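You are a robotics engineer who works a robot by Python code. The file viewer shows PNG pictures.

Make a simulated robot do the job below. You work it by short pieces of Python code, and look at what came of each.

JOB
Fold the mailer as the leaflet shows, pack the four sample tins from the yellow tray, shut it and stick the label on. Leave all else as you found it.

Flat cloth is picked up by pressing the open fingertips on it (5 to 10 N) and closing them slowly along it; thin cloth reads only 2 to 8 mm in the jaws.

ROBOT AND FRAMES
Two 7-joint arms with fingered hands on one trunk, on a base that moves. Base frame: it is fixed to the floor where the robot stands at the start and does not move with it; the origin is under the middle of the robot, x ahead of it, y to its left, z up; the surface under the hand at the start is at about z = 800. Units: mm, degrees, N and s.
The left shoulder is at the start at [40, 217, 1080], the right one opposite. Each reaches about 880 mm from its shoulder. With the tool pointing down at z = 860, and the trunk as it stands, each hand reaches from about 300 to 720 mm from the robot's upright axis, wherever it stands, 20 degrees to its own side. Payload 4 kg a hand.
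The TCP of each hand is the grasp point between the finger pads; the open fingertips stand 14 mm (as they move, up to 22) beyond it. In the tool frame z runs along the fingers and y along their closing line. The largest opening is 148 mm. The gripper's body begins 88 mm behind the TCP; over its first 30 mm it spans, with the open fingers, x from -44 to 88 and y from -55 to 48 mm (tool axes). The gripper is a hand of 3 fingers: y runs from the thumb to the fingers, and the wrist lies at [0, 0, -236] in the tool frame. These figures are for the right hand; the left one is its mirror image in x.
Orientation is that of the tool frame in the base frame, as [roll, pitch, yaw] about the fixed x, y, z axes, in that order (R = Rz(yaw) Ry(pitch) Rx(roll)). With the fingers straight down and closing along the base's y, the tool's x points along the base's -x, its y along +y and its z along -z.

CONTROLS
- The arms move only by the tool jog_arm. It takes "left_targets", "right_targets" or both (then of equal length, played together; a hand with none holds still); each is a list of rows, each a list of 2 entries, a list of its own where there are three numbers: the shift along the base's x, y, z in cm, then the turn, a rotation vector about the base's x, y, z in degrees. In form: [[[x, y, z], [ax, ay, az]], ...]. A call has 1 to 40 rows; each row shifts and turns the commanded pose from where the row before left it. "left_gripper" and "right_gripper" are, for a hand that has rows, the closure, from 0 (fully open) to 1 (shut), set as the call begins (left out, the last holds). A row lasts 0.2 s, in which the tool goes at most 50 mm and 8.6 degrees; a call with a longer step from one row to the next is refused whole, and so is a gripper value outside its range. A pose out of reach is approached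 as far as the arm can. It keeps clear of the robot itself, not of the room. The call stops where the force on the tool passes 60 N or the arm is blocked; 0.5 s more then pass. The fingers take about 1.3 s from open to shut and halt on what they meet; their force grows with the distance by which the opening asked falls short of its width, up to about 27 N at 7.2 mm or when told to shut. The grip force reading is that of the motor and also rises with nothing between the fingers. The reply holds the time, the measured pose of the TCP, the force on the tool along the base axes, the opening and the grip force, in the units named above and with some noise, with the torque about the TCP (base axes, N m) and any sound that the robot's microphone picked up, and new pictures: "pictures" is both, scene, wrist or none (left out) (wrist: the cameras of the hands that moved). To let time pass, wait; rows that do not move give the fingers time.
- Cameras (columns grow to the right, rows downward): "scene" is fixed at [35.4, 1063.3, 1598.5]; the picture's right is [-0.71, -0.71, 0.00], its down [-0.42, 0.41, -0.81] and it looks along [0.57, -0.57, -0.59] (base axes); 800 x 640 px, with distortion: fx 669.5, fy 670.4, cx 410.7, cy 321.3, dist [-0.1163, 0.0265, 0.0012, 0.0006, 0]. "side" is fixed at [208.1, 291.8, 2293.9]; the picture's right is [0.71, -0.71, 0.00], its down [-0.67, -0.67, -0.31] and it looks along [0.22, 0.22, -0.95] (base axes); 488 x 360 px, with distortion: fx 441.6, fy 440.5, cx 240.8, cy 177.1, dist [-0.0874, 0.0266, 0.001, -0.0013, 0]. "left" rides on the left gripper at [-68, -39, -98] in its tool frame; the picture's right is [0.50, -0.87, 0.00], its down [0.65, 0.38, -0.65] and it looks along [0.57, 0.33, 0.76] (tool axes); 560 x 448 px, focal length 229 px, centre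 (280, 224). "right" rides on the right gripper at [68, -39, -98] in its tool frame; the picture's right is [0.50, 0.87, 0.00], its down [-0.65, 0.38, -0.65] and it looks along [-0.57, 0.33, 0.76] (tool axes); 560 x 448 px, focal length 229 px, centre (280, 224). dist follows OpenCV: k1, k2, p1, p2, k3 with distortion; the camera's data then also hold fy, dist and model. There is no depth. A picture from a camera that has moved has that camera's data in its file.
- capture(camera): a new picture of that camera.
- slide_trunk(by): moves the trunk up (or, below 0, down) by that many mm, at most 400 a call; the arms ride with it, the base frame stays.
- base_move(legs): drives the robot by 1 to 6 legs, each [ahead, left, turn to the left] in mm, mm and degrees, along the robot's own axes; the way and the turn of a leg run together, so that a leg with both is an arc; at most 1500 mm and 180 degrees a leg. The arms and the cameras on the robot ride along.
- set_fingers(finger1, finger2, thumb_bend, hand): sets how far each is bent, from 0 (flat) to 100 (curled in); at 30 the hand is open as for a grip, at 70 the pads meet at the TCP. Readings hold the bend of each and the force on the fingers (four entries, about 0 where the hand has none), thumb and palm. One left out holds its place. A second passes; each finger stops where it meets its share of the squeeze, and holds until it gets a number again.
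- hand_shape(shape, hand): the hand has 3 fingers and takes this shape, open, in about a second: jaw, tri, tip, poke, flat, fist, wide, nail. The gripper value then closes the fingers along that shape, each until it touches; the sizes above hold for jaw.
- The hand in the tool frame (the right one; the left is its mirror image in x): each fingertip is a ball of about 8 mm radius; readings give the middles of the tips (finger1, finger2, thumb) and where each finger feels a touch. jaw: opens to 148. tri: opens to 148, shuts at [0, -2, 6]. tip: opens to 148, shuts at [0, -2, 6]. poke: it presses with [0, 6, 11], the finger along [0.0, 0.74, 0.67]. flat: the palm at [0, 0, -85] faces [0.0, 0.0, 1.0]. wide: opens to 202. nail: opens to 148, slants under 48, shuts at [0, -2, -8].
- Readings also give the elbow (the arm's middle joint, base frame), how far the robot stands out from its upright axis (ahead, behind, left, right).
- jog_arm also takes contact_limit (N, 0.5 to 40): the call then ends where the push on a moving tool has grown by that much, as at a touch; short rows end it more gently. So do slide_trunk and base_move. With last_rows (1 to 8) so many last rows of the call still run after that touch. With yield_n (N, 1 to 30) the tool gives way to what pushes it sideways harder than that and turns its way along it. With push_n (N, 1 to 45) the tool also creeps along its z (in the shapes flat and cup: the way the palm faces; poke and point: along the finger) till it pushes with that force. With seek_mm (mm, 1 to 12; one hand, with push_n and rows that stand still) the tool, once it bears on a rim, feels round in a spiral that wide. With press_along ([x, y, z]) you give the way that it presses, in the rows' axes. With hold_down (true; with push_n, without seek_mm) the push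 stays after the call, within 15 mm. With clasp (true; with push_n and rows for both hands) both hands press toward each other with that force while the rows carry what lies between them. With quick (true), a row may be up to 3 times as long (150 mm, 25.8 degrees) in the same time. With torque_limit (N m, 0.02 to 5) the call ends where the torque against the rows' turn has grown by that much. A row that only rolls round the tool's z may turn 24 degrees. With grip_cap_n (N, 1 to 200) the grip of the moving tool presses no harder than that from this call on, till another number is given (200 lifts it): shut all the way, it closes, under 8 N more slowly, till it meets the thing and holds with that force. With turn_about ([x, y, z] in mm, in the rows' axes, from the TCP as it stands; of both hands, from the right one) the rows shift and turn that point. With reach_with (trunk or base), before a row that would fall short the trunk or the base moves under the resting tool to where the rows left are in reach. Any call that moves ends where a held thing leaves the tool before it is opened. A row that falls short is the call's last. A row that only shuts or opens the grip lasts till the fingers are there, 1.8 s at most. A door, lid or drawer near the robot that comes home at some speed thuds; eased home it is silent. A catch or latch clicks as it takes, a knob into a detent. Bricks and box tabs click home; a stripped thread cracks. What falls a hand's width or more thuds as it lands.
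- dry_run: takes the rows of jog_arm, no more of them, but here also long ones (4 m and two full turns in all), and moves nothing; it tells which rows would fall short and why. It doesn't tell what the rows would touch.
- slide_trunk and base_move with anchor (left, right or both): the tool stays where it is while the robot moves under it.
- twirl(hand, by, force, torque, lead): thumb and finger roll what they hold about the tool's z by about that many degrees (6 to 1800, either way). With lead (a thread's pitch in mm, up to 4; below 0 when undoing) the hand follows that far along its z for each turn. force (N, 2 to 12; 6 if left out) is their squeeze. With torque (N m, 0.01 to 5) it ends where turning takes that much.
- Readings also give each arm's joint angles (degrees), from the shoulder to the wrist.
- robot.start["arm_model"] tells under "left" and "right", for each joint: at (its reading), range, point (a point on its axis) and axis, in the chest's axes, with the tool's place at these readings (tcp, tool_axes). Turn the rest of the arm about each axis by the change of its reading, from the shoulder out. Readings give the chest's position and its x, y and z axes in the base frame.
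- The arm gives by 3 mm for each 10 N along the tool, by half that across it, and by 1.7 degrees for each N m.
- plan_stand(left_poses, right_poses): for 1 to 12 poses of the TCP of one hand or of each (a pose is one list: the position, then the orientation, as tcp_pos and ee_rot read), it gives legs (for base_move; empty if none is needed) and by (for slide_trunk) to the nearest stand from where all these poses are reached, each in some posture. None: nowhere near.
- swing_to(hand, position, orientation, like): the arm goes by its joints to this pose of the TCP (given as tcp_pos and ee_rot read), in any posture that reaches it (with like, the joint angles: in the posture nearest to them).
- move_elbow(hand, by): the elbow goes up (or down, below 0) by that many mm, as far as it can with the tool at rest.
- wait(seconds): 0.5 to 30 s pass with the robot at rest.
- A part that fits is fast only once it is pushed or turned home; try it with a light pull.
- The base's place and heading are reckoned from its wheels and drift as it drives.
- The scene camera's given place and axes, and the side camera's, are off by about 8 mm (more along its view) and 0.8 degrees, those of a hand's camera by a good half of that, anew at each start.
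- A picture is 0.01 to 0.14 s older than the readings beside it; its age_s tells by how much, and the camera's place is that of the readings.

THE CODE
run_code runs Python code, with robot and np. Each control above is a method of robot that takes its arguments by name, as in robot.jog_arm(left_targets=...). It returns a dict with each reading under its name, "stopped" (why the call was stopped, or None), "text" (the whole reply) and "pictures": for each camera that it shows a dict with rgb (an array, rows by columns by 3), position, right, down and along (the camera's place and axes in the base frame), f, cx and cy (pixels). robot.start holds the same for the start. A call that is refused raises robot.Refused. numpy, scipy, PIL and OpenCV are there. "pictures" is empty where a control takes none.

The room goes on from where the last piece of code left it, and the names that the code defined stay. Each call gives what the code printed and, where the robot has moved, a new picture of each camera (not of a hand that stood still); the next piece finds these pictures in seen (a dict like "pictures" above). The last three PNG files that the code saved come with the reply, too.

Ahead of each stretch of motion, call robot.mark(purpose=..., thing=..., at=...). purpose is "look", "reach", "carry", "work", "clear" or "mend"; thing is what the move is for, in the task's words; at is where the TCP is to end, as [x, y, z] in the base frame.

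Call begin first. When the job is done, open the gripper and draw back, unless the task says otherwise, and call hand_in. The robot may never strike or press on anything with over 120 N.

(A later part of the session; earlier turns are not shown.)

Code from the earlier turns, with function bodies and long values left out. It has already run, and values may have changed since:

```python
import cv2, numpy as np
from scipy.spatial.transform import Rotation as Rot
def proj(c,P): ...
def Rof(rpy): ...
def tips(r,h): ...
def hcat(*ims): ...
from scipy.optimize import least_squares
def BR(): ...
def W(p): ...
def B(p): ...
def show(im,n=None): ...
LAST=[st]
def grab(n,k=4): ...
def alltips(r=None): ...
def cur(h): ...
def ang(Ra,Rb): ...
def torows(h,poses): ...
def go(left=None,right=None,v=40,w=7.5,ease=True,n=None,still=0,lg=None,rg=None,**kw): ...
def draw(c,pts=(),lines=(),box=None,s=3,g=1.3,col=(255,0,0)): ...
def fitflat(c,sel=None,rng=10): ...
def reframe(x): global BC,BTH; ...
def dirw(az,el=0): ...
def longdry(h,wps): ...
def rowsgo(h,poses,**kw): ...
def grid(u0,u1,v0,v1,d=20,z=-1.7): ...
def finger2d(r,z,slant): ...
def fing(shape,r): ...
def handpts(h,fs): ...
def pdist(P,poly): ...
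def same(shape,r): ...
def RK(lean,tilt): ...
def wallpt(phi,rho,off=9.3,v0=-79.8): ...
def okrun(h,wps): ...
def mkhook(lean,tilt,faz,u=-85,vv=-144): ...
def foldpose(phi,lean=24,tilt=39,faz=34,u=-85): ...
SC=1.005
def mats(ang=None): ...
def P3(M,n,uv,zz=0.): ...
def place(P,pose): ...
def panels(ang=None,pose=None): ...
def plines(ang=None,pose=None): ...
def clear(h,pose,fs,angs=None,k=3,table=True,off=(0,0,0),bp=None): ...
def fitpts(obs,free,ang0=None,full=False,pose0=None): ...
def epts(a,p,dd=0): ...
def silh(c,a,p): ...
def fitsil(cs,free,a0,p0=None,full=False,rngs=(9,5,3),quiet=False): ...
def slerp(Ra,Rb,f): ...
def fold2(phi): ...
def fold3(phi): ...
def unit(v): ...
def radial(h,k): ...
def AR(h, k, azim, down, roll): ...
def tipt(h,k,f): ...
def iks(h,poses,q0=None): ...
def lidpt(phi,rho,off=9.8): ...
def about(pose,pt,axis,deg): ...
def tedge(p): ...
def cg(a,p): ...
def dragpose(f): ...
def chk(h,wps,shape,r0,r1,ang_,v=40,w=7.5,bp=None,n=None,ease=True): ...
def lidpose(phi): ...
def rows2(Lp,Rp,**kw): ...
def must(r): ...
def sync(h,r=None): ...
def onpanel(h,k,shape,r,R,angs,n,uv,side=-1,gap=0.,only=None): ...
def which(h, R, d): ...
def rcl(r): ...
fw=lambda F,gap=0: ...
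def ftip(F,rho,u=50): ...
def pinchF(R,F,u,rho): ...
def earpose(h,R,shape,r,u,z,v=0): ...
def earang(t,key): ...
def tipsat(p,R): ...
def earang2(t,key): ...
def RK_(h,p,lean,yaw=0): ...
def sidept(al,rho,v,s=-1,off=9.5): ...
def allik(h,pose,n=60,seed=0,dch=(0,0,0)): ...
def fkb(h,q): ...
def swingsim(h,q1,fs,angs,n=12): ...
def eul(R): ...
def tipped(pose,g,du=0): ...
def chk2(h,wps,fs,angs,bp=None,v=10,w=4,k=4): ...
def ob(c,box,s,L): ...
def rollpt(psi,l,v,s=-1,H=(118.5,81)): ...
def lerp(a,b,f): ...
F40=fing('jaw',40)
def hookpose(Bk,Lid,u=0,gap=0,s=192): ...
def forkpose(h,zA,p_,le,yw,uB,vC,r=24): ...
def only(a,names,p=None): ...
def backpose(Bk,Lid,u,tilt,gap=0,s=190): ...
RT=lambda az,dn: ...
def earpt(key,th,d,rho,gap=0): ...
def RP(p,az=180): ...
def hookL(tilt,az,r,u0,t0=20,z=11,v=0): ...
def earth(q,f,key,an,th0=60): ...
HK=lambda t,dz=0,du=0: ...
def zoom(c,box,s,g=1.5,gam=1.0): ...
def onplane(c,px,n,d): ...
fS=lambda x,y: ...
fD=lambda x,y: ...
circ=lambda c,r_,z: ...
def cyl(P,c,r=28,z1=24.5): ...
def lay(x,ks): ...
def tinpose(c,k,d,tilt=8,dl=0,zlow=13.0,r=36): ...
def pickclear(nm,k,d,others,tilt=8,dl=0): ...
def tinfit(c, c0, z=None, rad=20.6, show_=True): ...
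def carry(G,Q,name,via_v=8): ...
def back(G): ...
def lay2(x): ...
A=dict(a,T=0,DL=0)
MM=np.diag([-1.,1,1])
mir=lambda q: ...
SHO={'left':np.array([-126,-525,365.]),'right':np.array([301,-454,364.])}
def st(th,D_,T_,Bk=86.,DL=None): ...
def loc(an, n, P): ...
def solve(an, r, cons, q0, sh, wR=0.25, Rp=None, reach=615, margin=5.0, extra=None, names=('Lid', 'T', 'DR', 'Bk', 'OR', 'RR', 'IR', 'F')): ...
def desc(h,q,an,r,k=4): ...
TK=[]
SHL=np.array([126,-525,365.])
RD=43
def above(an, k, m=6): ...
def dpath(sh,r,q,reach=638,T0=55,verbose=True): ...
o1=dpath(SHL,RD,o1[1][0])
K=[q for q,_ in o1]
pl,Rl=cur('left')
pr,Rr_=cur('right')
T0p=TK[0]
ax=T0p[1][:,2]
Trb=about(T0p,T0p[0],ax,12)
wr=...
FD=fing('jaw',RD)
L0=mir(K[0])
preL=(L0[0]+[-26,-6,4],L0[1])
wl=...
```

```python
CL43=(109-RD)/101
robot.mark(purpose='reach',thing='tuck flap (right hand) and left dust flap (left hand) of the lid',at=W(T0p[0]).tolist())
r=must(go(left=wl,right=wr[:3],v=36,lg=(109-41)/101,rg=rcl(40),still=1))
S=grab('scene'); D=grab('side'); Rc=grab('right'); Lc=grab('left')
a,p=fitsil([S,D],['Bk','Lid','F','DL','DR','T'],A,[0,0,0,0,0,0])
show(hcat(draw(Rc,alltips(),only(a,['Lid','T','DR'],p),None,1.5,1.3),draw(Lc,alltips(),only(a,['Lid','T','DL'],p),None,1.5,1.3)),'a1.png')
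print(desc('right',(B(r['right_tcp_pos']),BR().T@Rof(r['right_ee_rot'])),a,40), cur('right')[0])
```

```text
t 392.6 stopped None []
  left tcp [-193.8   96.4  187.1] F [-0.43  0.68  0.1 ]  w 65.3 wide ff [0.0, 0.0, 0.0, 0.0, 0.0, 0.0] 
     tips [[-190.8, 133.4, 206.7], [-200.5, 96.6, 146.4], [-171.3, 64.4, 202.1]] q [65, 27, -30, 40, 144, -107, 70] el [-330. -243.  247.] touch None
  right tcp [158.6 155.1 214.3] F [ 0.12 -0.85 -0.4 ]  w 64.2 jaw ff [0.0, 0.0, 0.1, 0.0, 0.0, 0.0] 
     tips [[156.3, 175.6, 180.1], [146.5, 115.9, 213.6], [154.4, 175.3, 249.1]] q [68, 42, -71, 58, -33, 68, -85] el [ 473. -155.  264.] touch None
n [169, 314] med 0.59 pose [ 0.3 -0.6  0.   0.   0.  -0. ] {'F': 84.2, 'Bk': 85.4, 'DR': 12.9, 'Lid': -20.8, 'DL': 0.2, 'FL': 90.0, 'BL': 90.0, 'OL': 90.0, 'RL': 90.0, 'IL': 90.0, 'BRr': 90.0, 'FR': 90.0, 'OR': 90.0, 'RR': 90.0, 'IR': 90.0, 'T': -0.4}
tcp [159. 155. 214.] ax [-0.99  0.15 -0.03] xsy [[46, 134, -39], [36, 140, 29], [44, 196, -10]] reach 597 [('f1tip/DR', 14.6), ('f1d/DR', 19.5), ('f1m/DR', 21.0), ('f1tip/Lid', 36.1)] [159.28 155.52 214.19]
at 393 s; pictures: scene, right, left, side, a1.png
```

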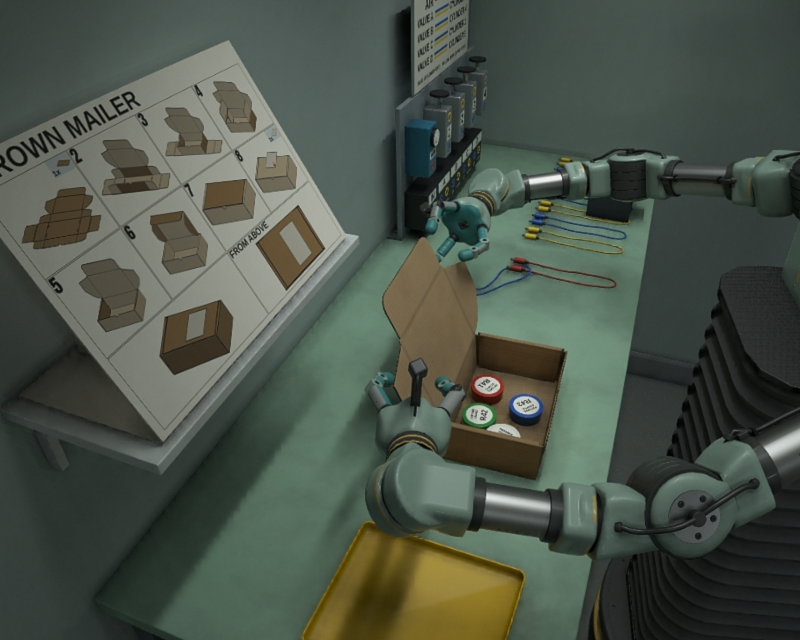

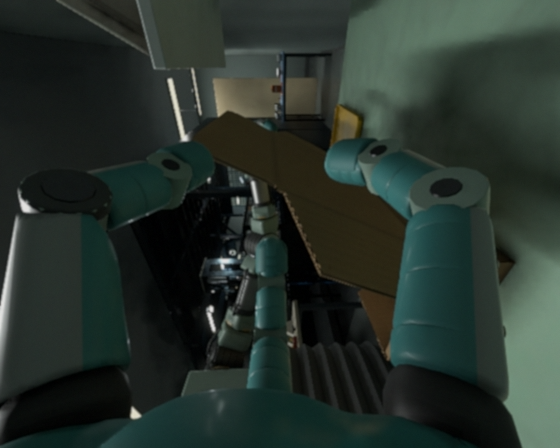

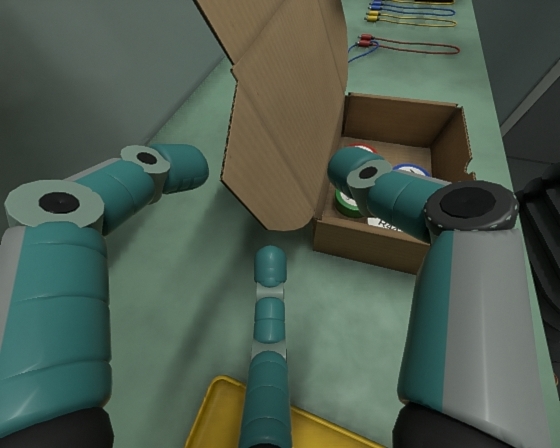

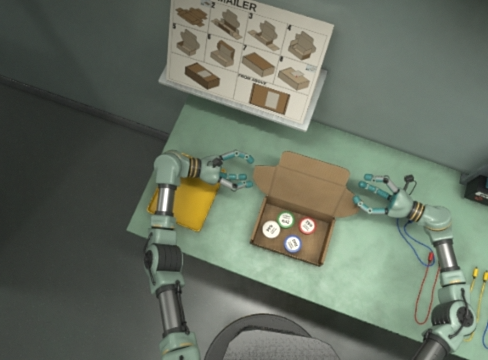

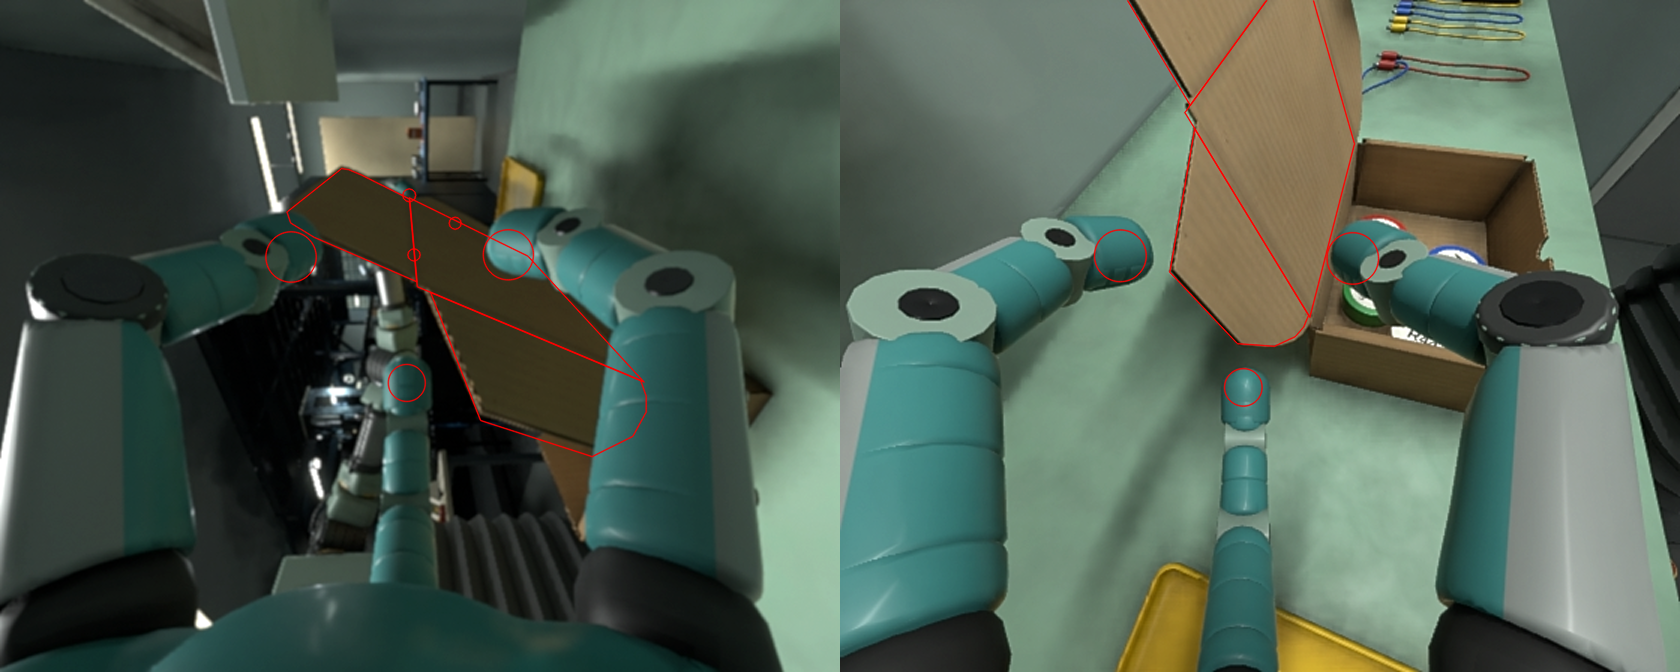

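```python
A=dict(a); sh_=lambda q,d:(q[0]+np.array(d,float),q[1])
TK2=[sh_(q,[-3,0,0]) for q in TK]
r=must(go(right=[sh_(wr[3],[-3,0,0]),sh_(wr[4],[-3,0,0])],v=20,rg=rcl(40)))
robot.mark(purpose='work',thing='fold the tuck flap of the lid',at=W(TK2[-1][0]).tolist())
r=must(go(right=TK2[1:4],v=10,w=5.5,rg=rcl(40),still=1))
S=grab('scene'); D=grab('side'); Rc=grab('right'); Lc=grab('left')
a,p=fitsil([S,D],['Bk','Lid','DR','T'],st(108,8,64,DL=0),[0,0,0,0,0,0])
show(hcat(draw(S,alltips(),plines(a,p),(370,200,600,490),2.4,1.4),draw(Lc,alltips(),only(a,['Lid','T','DL'],p),None,1.55,1.3)),'a1.png')
print(desc('right',(B(r['right_tcp_pos']),BR().T@Rof(r['right_ee_rot'])),a,40))
```

```text
t 394.0 stopped None []
  right tcp [ 95.8 165.6 213. ] F [ 0.12 -0.85 -0.5 ]  w 64.2 jaw ff [0.0, 0.0, 0.0, 0.1, 0.0, 0.0] 
     tips [[94.2, 190.6, 181.8], [84.0, 126.8, 206.7], [90.7, 180.8, 250.1]] q [68, 35, -70, 56, -35, 62, -89] el [ 436. -133.  253.] touch None
t 397.9 stopped None []
  right tcp [ 89.9 122.2 230.7] F [ 1.61 -0.16  6.4 ]  w 59.7 jaw ff [0.0, 4.4, 0.0, 0.0, 4.7, 0.0] 
     tips [[86.8, 160.0, 236.7], [86.1, 105.7, 198.5], [78.7, 98.3, 259.2]] q [65, 40, -62, 71, -47, 58, -136] el [ 463. -146.  250.] touch [(1, [85.9, 111.1, 198.7], [-0.2, 5.4, 0.2]), (2, [98.0, 86.4, 261.8], [19.3, -11.9, 2.6])]
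n [130, 306] med 0.74 pose [-1.5  3.9  0.   0.   0.   2.1] {'F': 84.2, 'Bk': 86.7, 'DR': 6.0, 'Lid': -7.4, 'DL': 0.0, 'FL': 90.0, 'BL': 90.0, 'OL': 90.0, 'RL': 90.0, 'IL': 90.0, 'BRr': 90.0, 'FR': 90.0, 'OR': 90.0, 'RR': 90.0, 'IR': 90.0, 'T': 50.0}
tcp [ 90. 122. 231.] ax [-0.99  0.1  -0.09] xsy [[-23, 174, -50], [-24, 121, -6], [-32, 185, 18]] reach 565 [('f1p/DR', -11.8), ('f1m/DR', -11.0), ('f1m/Lid', -9.1), ('f1d/Lid', -8.1)]
at 398 s; pictures: scene, right, side, a1.png
```

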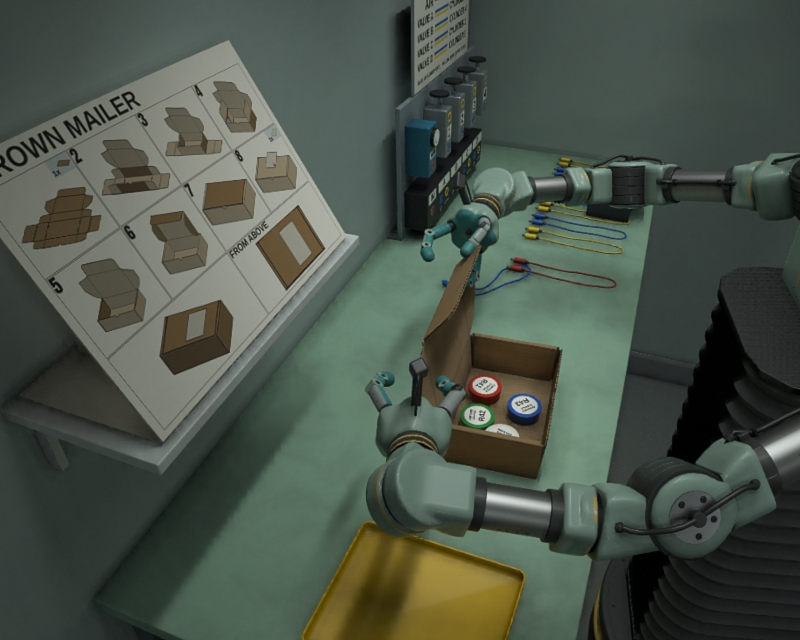

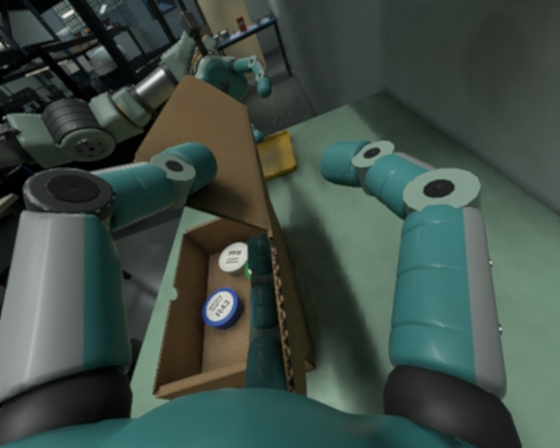

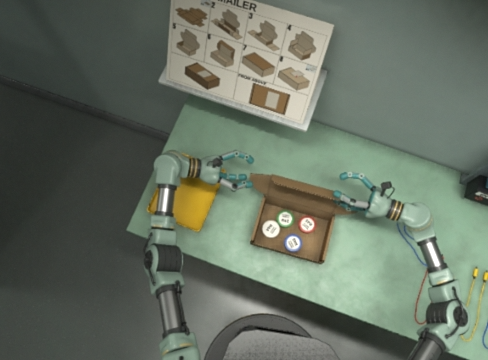

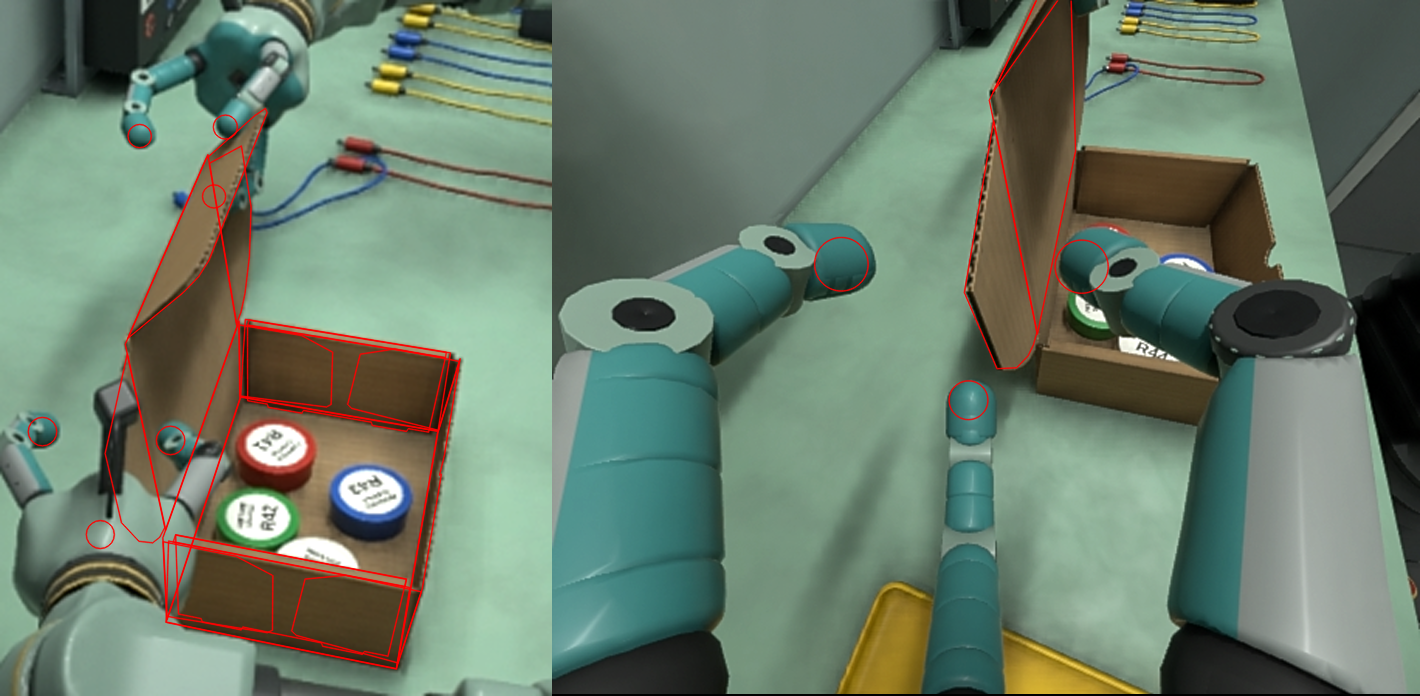

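```python
reframe([p[0],p[1],p[5]]); A=dict(a); sync('right'); sync('left')
q=(B(r['right_tcp_pos']),BR().T@Rof(r['right_ee_rot'])); print(desc('right',q,A,40)); TK3=[]
for th,T_ in ((101,68),(102,88),(103,109)):
    an=st(th,4,T_,86.5,DL=0)
    q=solve(an,40,[(2,'T',(82,297+52),-1,(.3,1),-0.5),(1,'Lid',(86,150.5+125),1,(.3,0.0),-0.5)],q,SHO['right'],wR=0.08,reach=600,margin=3)
    TK3.append(q); print(T_,desc('right',q,an,40))
print(okrun('right',TK3))
r=must(go(right=TK3,v=10,w=5.5,rg=rcl(40),still=1))
S=grab('scene'); D=grab('side'); Lc=grab('left')
a,p=fitsil([S,D],['Bk','Lid','T'],st(103,4,105,DL=0),[0,0,0,0,0,0])
show(hcat(draw(S,alltips(),plines(a,p),(370,200,600,490),2.4,1.4),draw(Lc,alltips(),only(a,['Lid','T','DL'],p),None,1.55,1.3)),'a1.png')
```

```text
tcp [ 96. 115. 231.] ax [-0.99  0.13 -0.09] xsy [[-16, 172, -43], [-19, 119, 1], [-27, 184, 25]] reach 550 [('f1tip/Lid', -8.7), ('f1d/Lid', -5.7), ('f1m/DR', -5.2), ('f1m/Lid', -5.1)]
68 tcp [ 92. 100. 230.] ax [-1.    0.08 -0.05] xsy [[-22, 176, -24], [-23, 116, 10], [-28, 175, 45]] reach 549 [('f1tip/Lid', -0.4), ('f2tip/T', -0.4), ('f2m/T', -0.2), ('f1p/DR', -0.0)]
88 tcp [ 93.  95. 218.] ax [-0.99  0.15  0.  ] xsy [[-18, 167, -16], [-24, 103, 10], [-28, 158, 52]] reach 535 [('f1tip/Lid', -0.4), ('f2tip/T', -0.4), ('f1p/DR', -0.0), ('f1m/Lid', 0.1)]
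109 tcp [ 93.  93. 200.] ax [-0.99  0.16  0.01] xsy [[-17, 149, -15], [-24, 85, 10], [-28, 139, 52]] reach 537 [('f1tip/Lid', -0.4), ('f2tip/T', -0.4), ('f1p/DR', -0.0), ('f1m/Lid', 0.1)]
OK
t 399.9 stopped None []
  right tcp [ 93.4  90.6 202.7] F [ 0.93 -0.99  8.1 ]  w 56.4 jaw ff [0.1, 3.2, 0.0, 0.0, 5.0, 0.0] 
     tips [[92.7, 124.0, 217.9], [85.6, 85.5, 168.5], [82.5, 60.2, 224.3]] q [55, 40, -56, 76, -44, 54, -157] el [ 463. -196.  206.] touch [(1, [102.5, 90.0, 152.9], [16.9, 4.5, -15.6]), (2, [82.9, 61.5, 218.9], [0.4, 1.3, -5.4])]
n [144, 313] med 0.67 pose [ 0.3 -0.   0.   0.   0.   0.1] {'F': 84.2, 'Bk': 84.2, 'DR': 4.0, 'Lid': -0.7, 'DL': 0.0, 'FL': 90.0, 'BL': 90.0, 'OL': 90.0, 'RL': 90.0, 'IL': 90.0, 'BRr': 90.0, 'FR': 90.0, 'OR': 90.0, 'RR': 90.0, 'IR': 90.0, 'T': 107.0}
at 400 s; pictures: scene, right, side, a1.png
```

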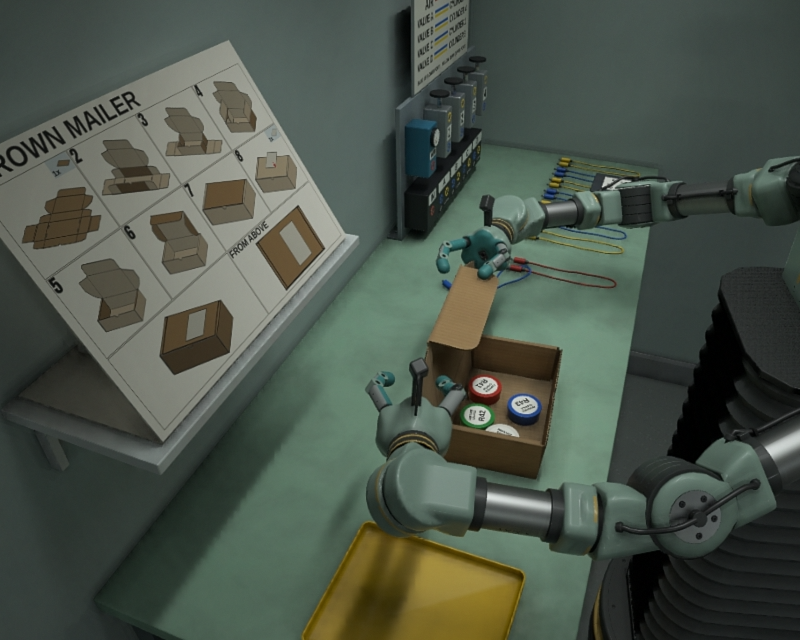

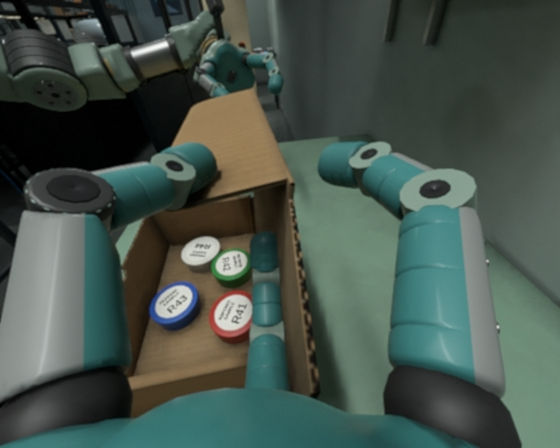

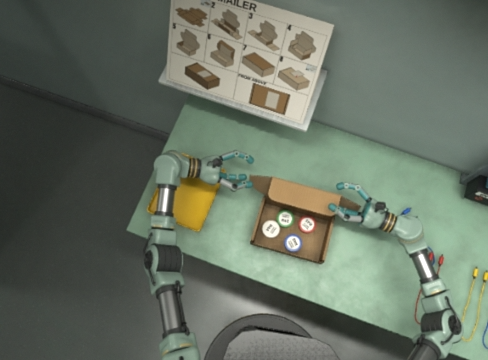

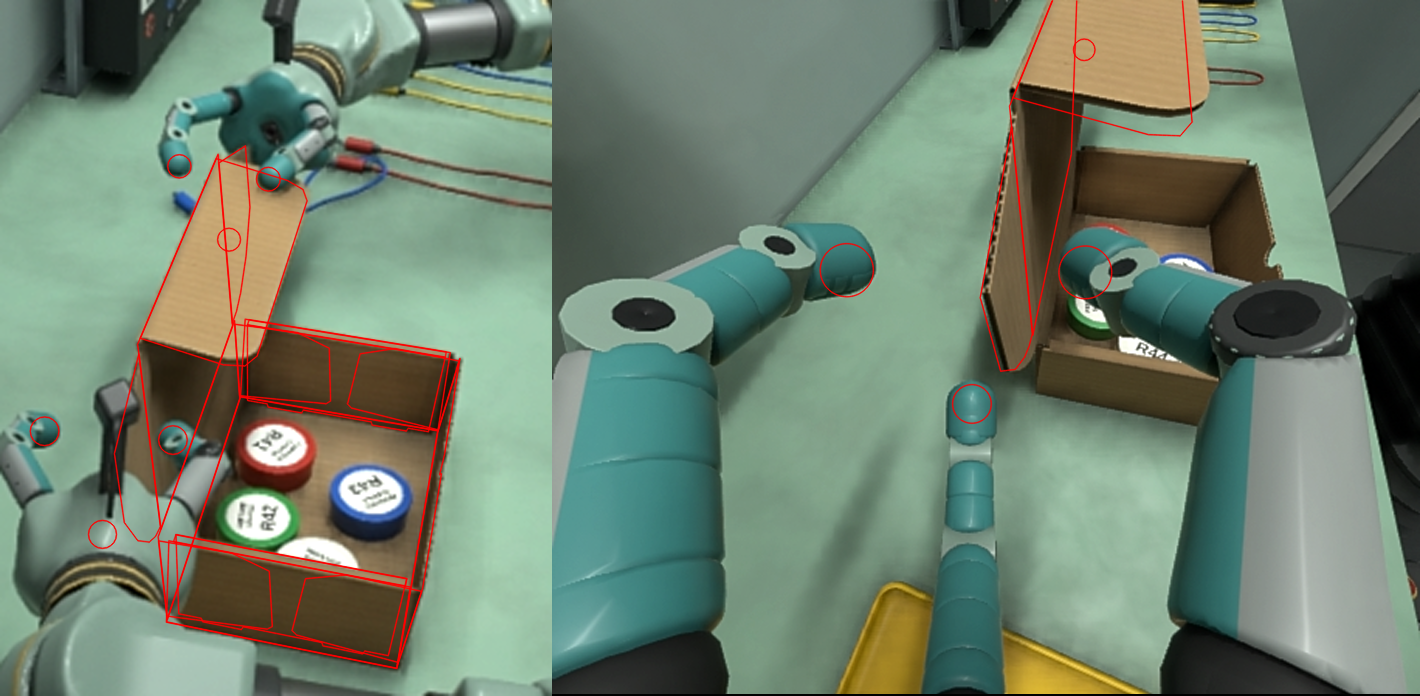

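```python
def fitL(c,pts,free,a0,p0=None):
    a0=dict(a0); p0=np.zeros(6) if p0 is None else p0
    def f(x):
        aa=dict(a0,**dict(zip(free,x))); M=mats(aa); return np.concatenate([proj(c,W(place(P3(M,n,uv),p0)))[0]-px for n,uv,px in pts])
    s=least_squares(f,[a0[k] for k in free]); print(dict(zip(free,s.x.round(1))),s.fun.round(1)); return dict(a0,**dict(zip(free,s.x)))
fl=lambda x,y:np.array([(x-552)/1.55,y/1.55])
a=fitL(Lc,[('Lid',(-110,297),fl(1012,90)),('T',(-104,348),fl(1172,112)),('T',(-87,365),fl(1207,92))],['Lid','T'],a,p)
p0,R0=cur('right')
r=must(go(right=[about((p0+[0,0.5,-8],R0),p0+[0,0,-8],R0[:,2],-2)],v=4,rg=rcl(40),still=1))
Lc=grab('left'); S=grab('scene')
show(hcat(draw(S,alltips(),plines(dict(a,T=108),p),(370,200,600,490),2.4,1.4),draw(Lc,alltips(),only(dict(a,T=108),['Lid','T','DL'],p),None,1.55,1.3)),'a1.png')
```

```text
{'Lid': np.float64(0.1), 'T': np.float64(97.9)} [ 1.7  9.7 -5.   0.   3.9  0.4]
t 401.0 stopped None []
  right tcp [ 92.5  91.2 193.1] F [-0.2  -1.96  5.4 ]  w 56.0 jaw ff [0.0, 2.3, 0.0, 0.0, 3.9, 0.0] 
     tips [[91.5, 124.1, 209.4], [85.0, 89.3, 159.5], [81.7, 60.0, 213.6]] q [54, 39, -55, 75, -44, 55, -160] el [ 459. -196.  203.] touch [(1, [104.0, 92.7, 142.5], [19.0, 3.3, -17.0]), (2, [82.7, 62.5, 207.2], [1.0, 2.4, -6.4])]
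at 401 s; pictures: scene, right, side, a1.png
```

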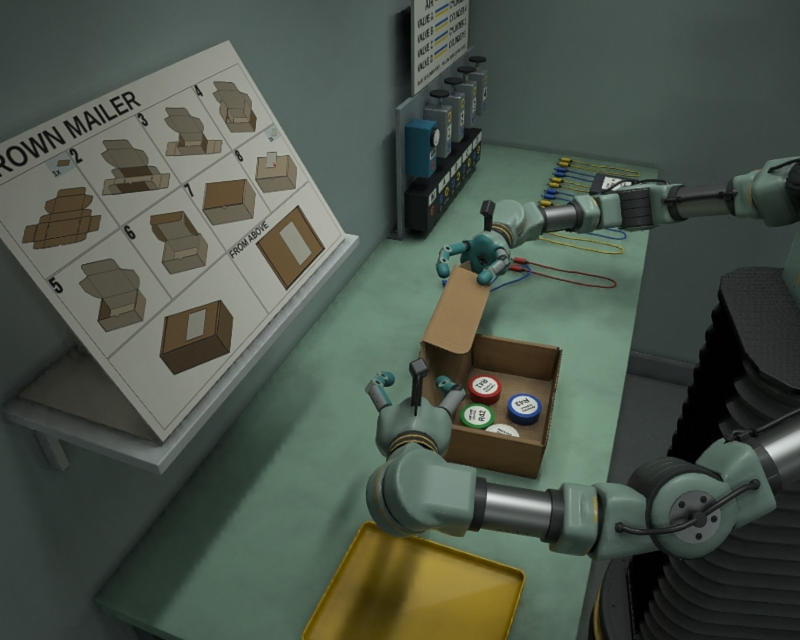

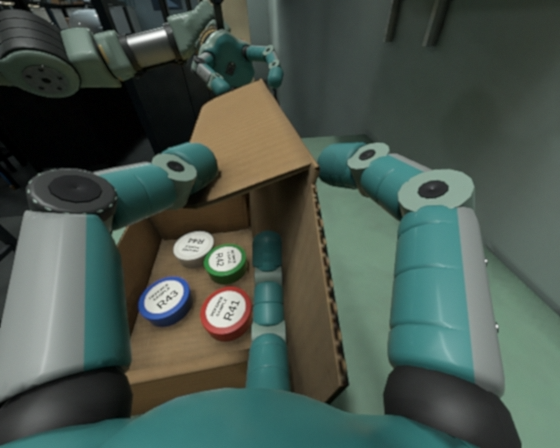

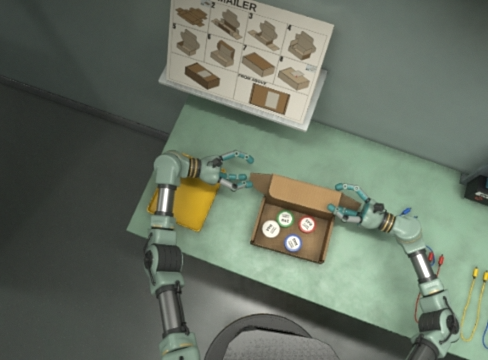

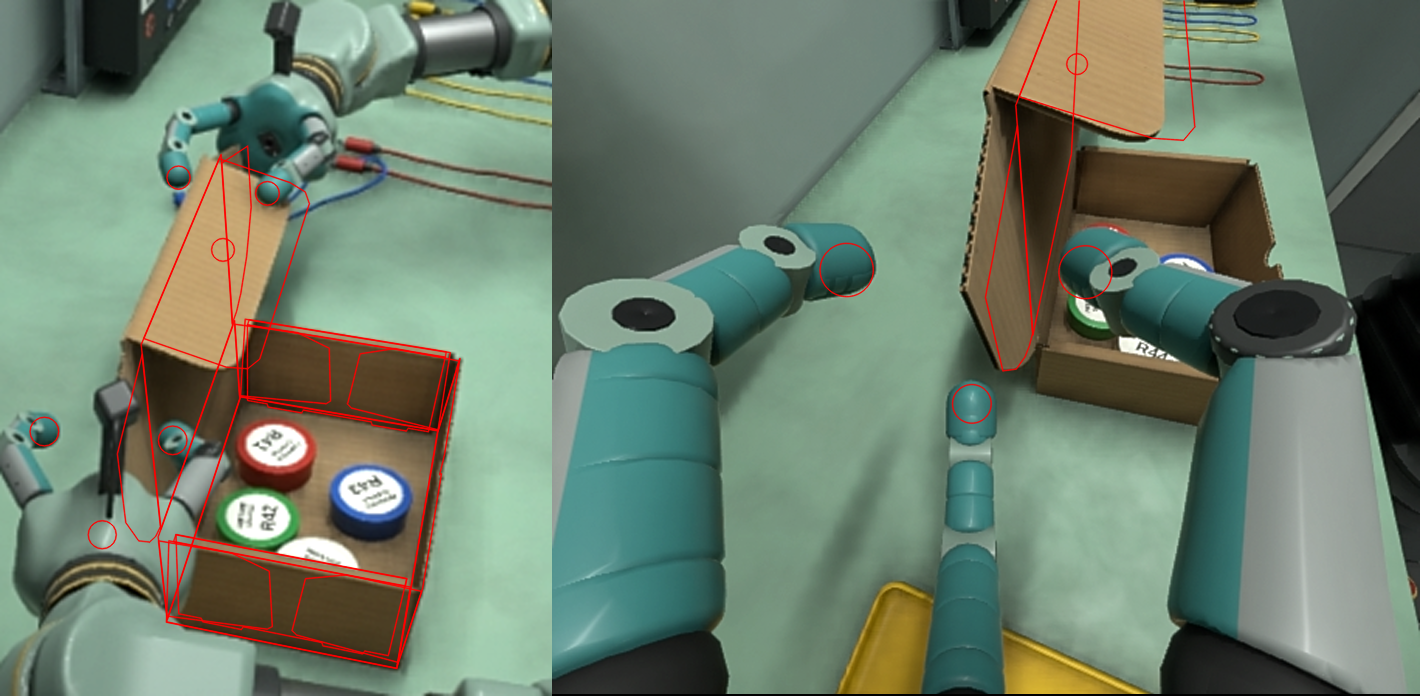

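```python
an=st(106,10,46,86,DL=0)
qb=solve(an,40,[(2,'T',(84,297+52),-1,(.3,1),0),(1,'Lid',(88,150.5+125),1,(.3,0.0),1)],TK3[0],SHO['right'],wR=0.08,reach=600,margin=3); print(desc('right',qb,an,40))
K0=K[0]; outp=(qb[0]-qb[1][:,2]*62+[0,-2,2],slerp(qb[1],K0[1],.15)); preR=(K0[0]+[42,-12,8],K0[1])
w=[TK3[1],TK3[0],qb,outp,(np.array([198,105,212.]),slerp(qb[1],K0[1],.7)),preR]
an2=st(112,12,58,85.5,DL=0)
for q in w[2:]: print(desc('right',q,an2,41,3))
robot.mark(purpose='clear',thing='tuck flap of the lid',at=W(preR[0]).tolist())
r=must(go(right=w,v=22,w=7,rg=rcl(40),still=1))
S=grab('scene'); D=grab('side'); Lc=grab('left'); Rc=grab('right')
a,p=fitsil([S,D],['Bk','Lid','T','DR','DL'],an2,[0,0,0,0,0,0])
show(hcat(draw(Rc,alltips(),only(a,['Lid','T','DR'],p),None,1.5,1.3),draw(Lc,alltips(),only(a,['Lid','T','DL'],p),None,1.5,1.3)),'a1.png')
show(hcat(draw(S,alltips(),plines(a,p),(370,200,600,490),2.4,1.4),draw(D,alltips(),plines(a,p),(220,130,400,300),4.1,1.2)),'a2.png')
```

```text
tcp [ 96. 125. 233.] ax [-0.99  0.08 -0.12] xsy [[-17, 174, -36], [-18, 124, 11], [-26, 190, 30]] reach 570 [('f2m/T', -0.4), ('f2d/T', 0.2), ('f2tip/T', 0.3), ('f1p/DR', 0.5)]
tcp [ 96. 125. 233.] ax [-0.99  0.08 -0.12] xsy [[-17, 178, -18], [-18, 121, 25], [-26, 186, 51]] reach 570 [('f2tip/T', -3.5), ('f2d/T', 0.7), ('f2m/T', 4.9)]
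tcp [157. 118. 243.] ax [-0.98  0.1  -0.16] xsy [[44, 187, -7], [45, 127, 32], [33, 190, 63]] reach 561 [('f1m/DR', 11.5), ('f1d/DR', 11.9), ('f1tip/DR', 12.1)]
tcp [198. 105. 212.] ax [-0.94  0.21 -0.27] xsy [[85, 163, -1], [91, 95, 20], [68, 144, 65]] reach 530 [('f1tip/DR', 20.0), ('f1d/DR', 34.2), ('f1m/DR', 40.3)]
tcp [200. 113. 191.] ax [-0.91  0.28 -0.32] xsy [[86, 151, -11], [96, 81, 0], [67, 121, 50]] reach 522 [('f1tip/DR', 26.8), ('f2tip/DR', 28.0), ('f0tip/DR', 38.2)]
t 404.9 stopped None []
  right tcp [201.  110.3 190.8] F [ 0.06 -0.5  -0.3 ]  w 63.2 jaw ff [0.1, 0.0, 0.1, 0.0, 0.1, 0.1] 
     tips [[198.1, 145.9, 210.6], [208.7, 111.4, 151.7], [180.1, 78.7, 205.2]] q [64, 53, -65, 80, -56, 53, -148] el [ 532. -216.  276.] touch None
n [144, 316] med 0.59 pose [0.2 0.  0.  0.  0.  0.1] {'F': 84.2, 'Bk': 86.4, 'DR': 8.6, 'Lid': -14.4, 'DL': 0.6, 'FL': 90.0, 'BL': 90.0, 'OL': 90.0, 'RL': 90.0, 'IL': 90.0, 'BRr': 90.0, 'FR': 90.0, 'OR': 90.0, 'RR': 90.0, 'IR': 90.0, 'T': 60.4}
at 405 s; pictures: scene, right, side, a1.png, a2.png
```

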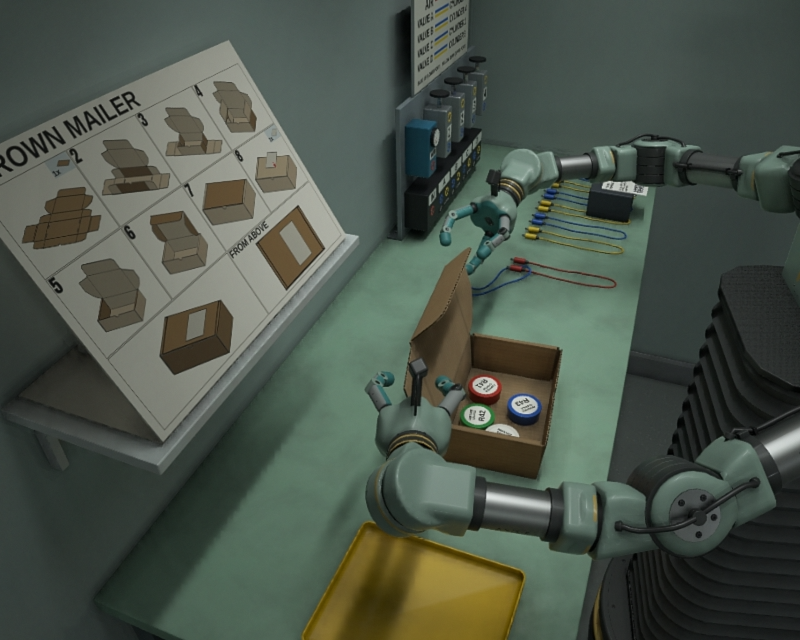

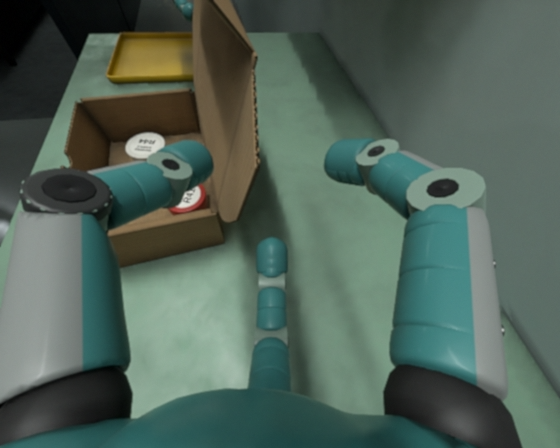

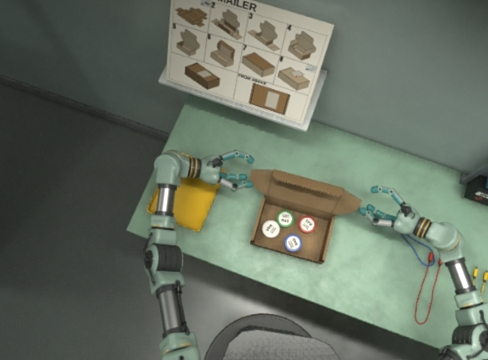

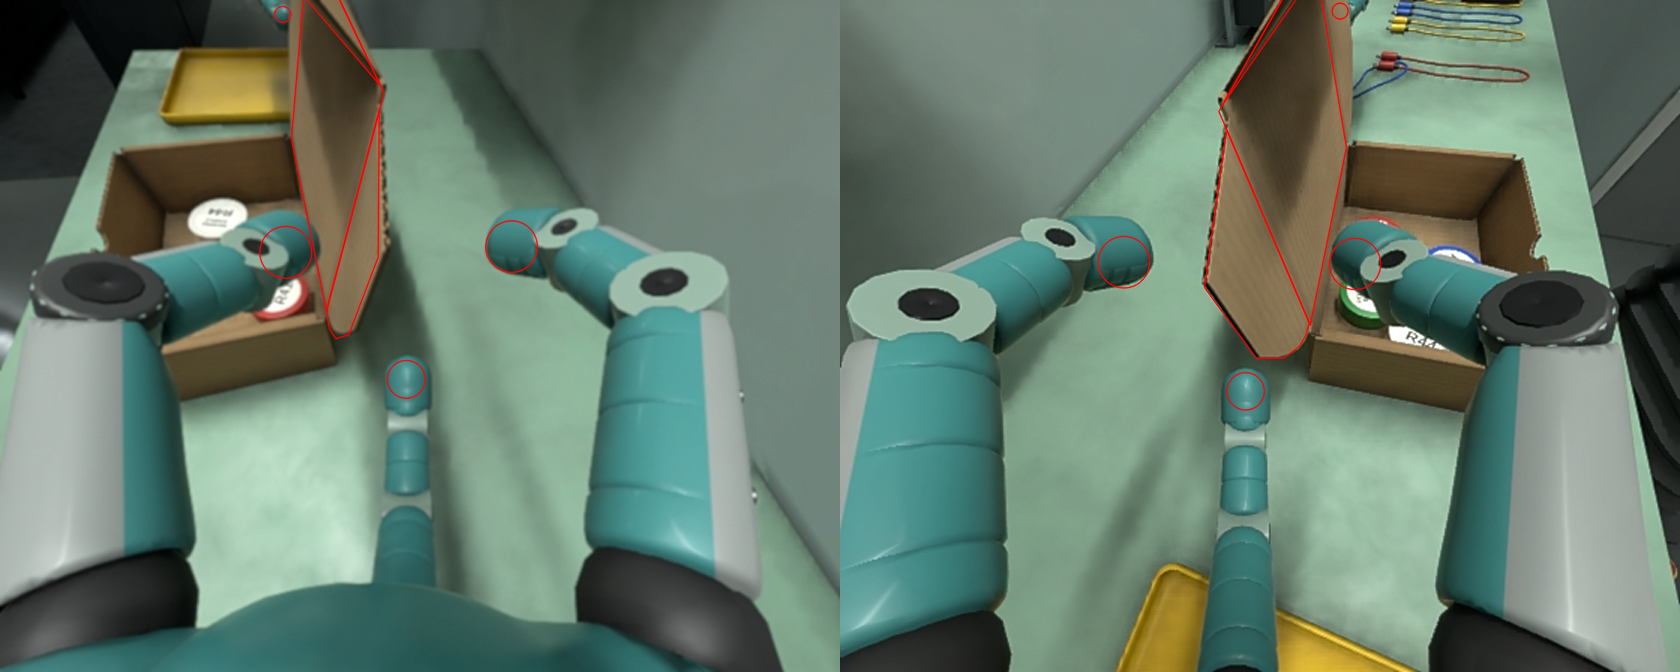

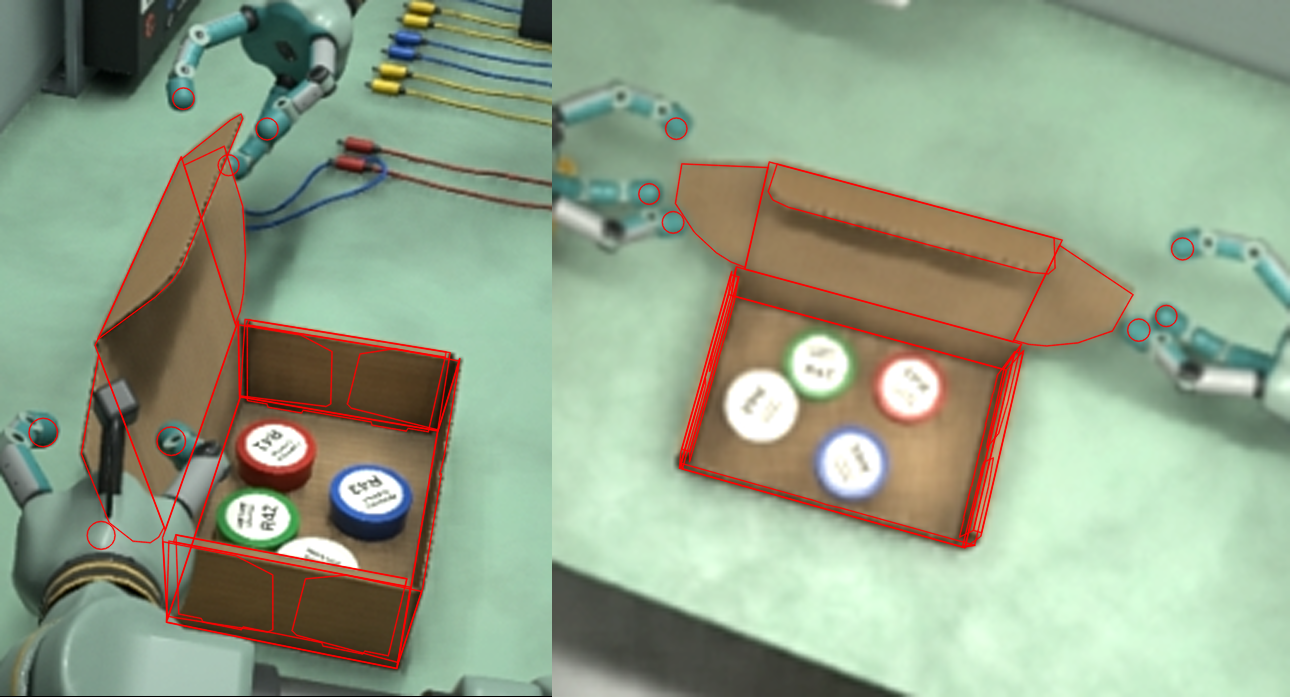

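```python
reframe([p[0],p[1],p[5]]); A=dict(a); r=LAST[0]; sync('left'); sync('right')
for h in SHO: SHO[h]=fkb(h,r[h+'_joint angles'])[2][1]
SHL=MM@SHO['left']; print(SHO); RD=42; FD=fing('jaw',RD); CLD=(109-RD)/101
q=K[1]; KD=[]
for th,D_,Bk,w_,s_,gap in ((108,0,86,55,72,1),(96,13,87,54,72,0),(89,32,88,51,72,0),(87,55,88,47,76,0)):
    an=st(th,D_,60,Bk); q=solve(an,RD,[(1,'DR',(110+w_,150.5+s_),-1,(1,.3),gap)],q,SHL,wR=0.12,Rp=K[1][1],reach=636,margin=4); KD.append(q); print(th,D_,desc('right',q,an,RD,3),round(np.linalg.norm(q[0]-236*q[1][:,2]-SHL)))
inR=[sh_(KD[0],[22,-1,2]),sh_(KD[0],[10,1.5,0]),KD[0]]
chk2('right',inR,[FD]*3,A); chk2('left',[mir(q) for q in inR],[FD]*3,A)
print(okrun('right',inR+KD[1:]),okrun('left',[mir(q) for q in inR+KD[1:]]))
```

```text
{'left': array([-145.52, -524.41,  367.09]), 'right': array([ 284.14, -470.05,  366.02])}
108 0 tcp [157. 117. 181.] ax [-0.9   0.23 -0.37] xsy [[43, 140, -32], [56, 72, -11], [25, 118, 34]] reach 548 [('f1tip/DR', -0.4), ('f1d/DR', 0.4), ('f1m/DR', 4.1)] 636
96 13 tcp [157.  99. 186.] ax [-0.91  0.15 -0.4 ] xsy [[44, 124, -47], [55, 72, 2], [25, 135, 22]] reach 548 [('f1tip/DR', -0.2), ('f1d/DR', 0.8), ('f1m/DR', 4.5)] 636
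89 32 tcp [152.  74. 186.] ax [-0.9   0.19 -0.39] xsy [[41, 116, -39], [49, 72, 19], [18, 137, 27]] reach 512 [('f1tip/DR', 0.1), ('f1d/DR', 3.4), ('f2tip/DR', 5.2)] 601
87 55 tcp [138.  57. 189.] ax [-0.9   0.19 -0.39] xsy [[28, 118, -26], [35, 76, 33], [5, 141, 39]] reach 493 [('f1tip/DR', 0.1), ('f1d/DR', 8.6), ('f1m/DR', 11.9)] 580
right 5 tightest [(9.4, 4, 'f1tip/DR'), (12.6, 3, 'f1tip/DR'), (13.5, 2, 'f1tip/DR'), (17.0, 1, 'f1tip/DR')]
left 5 tightest [(0.7, 4, 'f1tip/DL'), (3.6, 3, 'f1tip/DL'), (5.1, 2, 'f1tip/DL'), (7.9, 1, 'f1tip/DL')]
OK OK
at 405 s; pictures: scene, side
```

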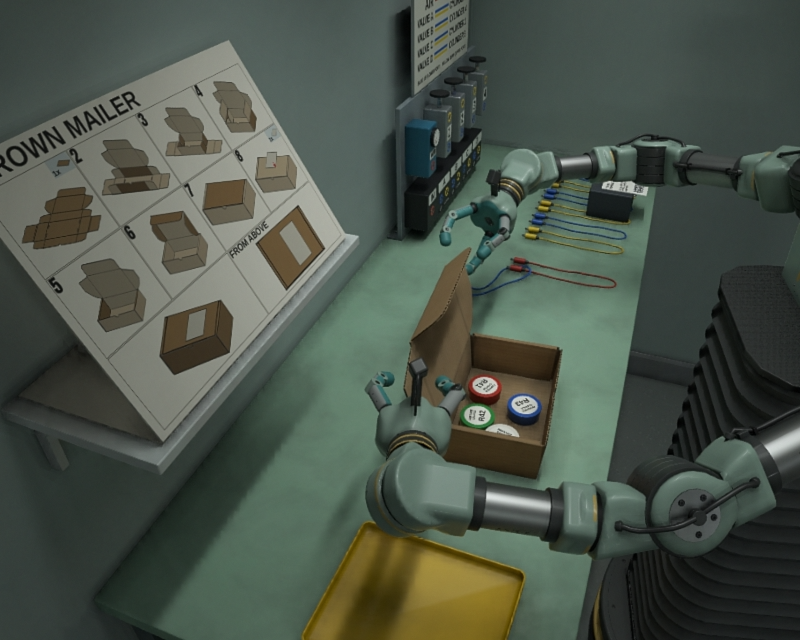

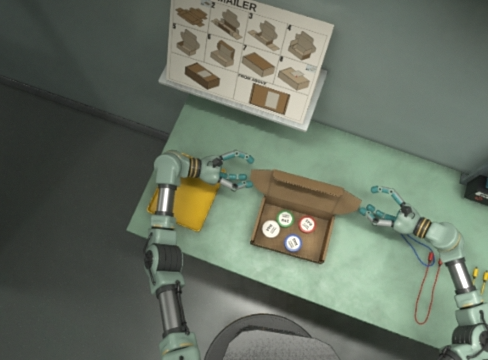

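```python
def both(ws,**kw): return go(left=[mir(q) for q in ws],right=ws,lg=CLD,rg=rcl(RD),**kw)
def look(an,free=('Bk','Lid','T','DR','DL'),fit=True):
    global S,D,Lc,Rc,a,p
    S=grab('scene'); D=grab('side'); Lc=grab('left'); Rc=grab('right')
    a,p=fitsil([S,D],list(free),an,[0,0,0,0,0,0]) if fit else (an,np.zeros(6))
    show(hcat(draw(Rc,alltips(),only(a,['Lid','T','DR','RR','F'],p),None,1.5,1.3),draw(Lc,alltips(),only(a,['Lid','T','DL','RL','F'],p),None,1.5,1.3)),'a1.png')
    show(hcat(draw(S,alltips(),only(a,['Lid','T','DR','DL','F','OL','OR'],p),(370,220,620,490),2.6,1.4),draw(D,alltips(),only(a,['Lid','T','DR','DL','F','OL','OR'],p),(220,130,400,300),4.1,1.2)),'a2.png')
    for h in('left','right'):
        T=B(tips(LAST[0],h)); T=(T-p[:3])@Rot.from_rotvec(p[3:],degrees=True).as_matrix(); l=loc(a,'Lid',T); print(h,'xsy',np.c_[np.abs(l[:,0])-110,l[:,1]-150.5,l[:,2]].round(1).tolist())
    print('theta',round(180-a['Bk']-a['Lid'],1))
robot.mark(purpose='reach',thing='dust flaps of the lid',at=W(KD[0][0]).tolist())
r=must(both(inR,v=14))
robot.mark(purpose='work',thing='fold both dust flaps in',at=W(KD[3][0]).tolist())
r=must(both(KD[1:3],v=9,still=1))
look(st(89,30,60,88))
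```

```text
t 406.5 stopped None []
  left tcp [-157.1  117.4  180.4] F [ 0.97 -1.13  0.2 ]  w 66.7 wide ff [0.0, 0.1, 0.1, 0.0, 0.1, 0.1] 
     tips [[-152.5, 155.9, 196.5], [-166.8, 114.1, 139.8], [-134.5, 86.0, 198.1]] q [68, 22, -33, 35, 140, -106, 72] el [-310. -215.  267.] touch None
  right tcp [156.2 117.7 181.1] F [-0.38  0.34 -1.3 ]  w 67.0 jaw ff [0.1, 0.1, 0.0, 0.1, 0.0, 0.0] 
     tips [[152.9, 155.8, 198.0], [165.6, 115.6, 139.5], [133.9, 86.0, 198.1]] q [68, 48, -70, 77, -60, 54, -142] el [ 497. -190.  276.] touch None
t 408.4 stopped None []
  left tcp [-153.4   73.8  186. ] F [-1.64  1.17 -0.3 ]  w 67.3 wide ff [0.0, 1.4, 0.1, 0.0, 0.0, 0.1] 
     tips [[-152.2, 115.5, 191.2], [-161.1, 59.1, 147.6], [-129.3, 50.3, 211.9]] q [62, 30, -35, 56, 142, -101, 98] el [-347. -250.  234.] touch [(1, [-175.2, 45.5, 142.3], [-14.1, -13.6, -5.3])]
  right tcp [150.6  75.7 186. ] F [ 1.29 -0.16  0.4 ]  w 67.1 jaw ff [0.0, 1.0, 0.0, 0.0, 0.0, 0.0] 
     tips [[150.8, 117.1, 191.9], [158.2, 61.7, 146.4], [127.0, 51.6, 211.5]] q [70, 52, -74, 88, -61, 50, -118] el [ 522. -205.  290.] touch [(1, [172.2, 46.8, 143.5], [14.0, -14.9, -2.8])]
n [109, 321] med 0.56 pose [ -0.3 -42.1   0.    0.    0.    1.6] {'F': 84.2, 'Bk': 68.0, 'DR': 52.4, 'Lid': 17.6, 'DL': 35.5, 'FL': 90.0, 'BL': 90.0, 'OL': 90.0, 'RL': 90.0, 'IL': 90.0, 'BRr': 90.0, 'FR': 90.0, 'OR': 90.0, 'RR': 90.0, 'IR': 90.0, 'T': 46.2}
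left xsy [[36.9, 125.3, -47.3], [47.2, 77.6, 5.0], [15.9, 140.7, 19.6]]
right xsy [[44.5, 125.5, -40.7], [50.4, 75.9, 10.9], [19.1, 139.9, 25.1]]
theta 94.5
at 408 s; pictures: scene, right, left, side, a1.png, a2.png
```

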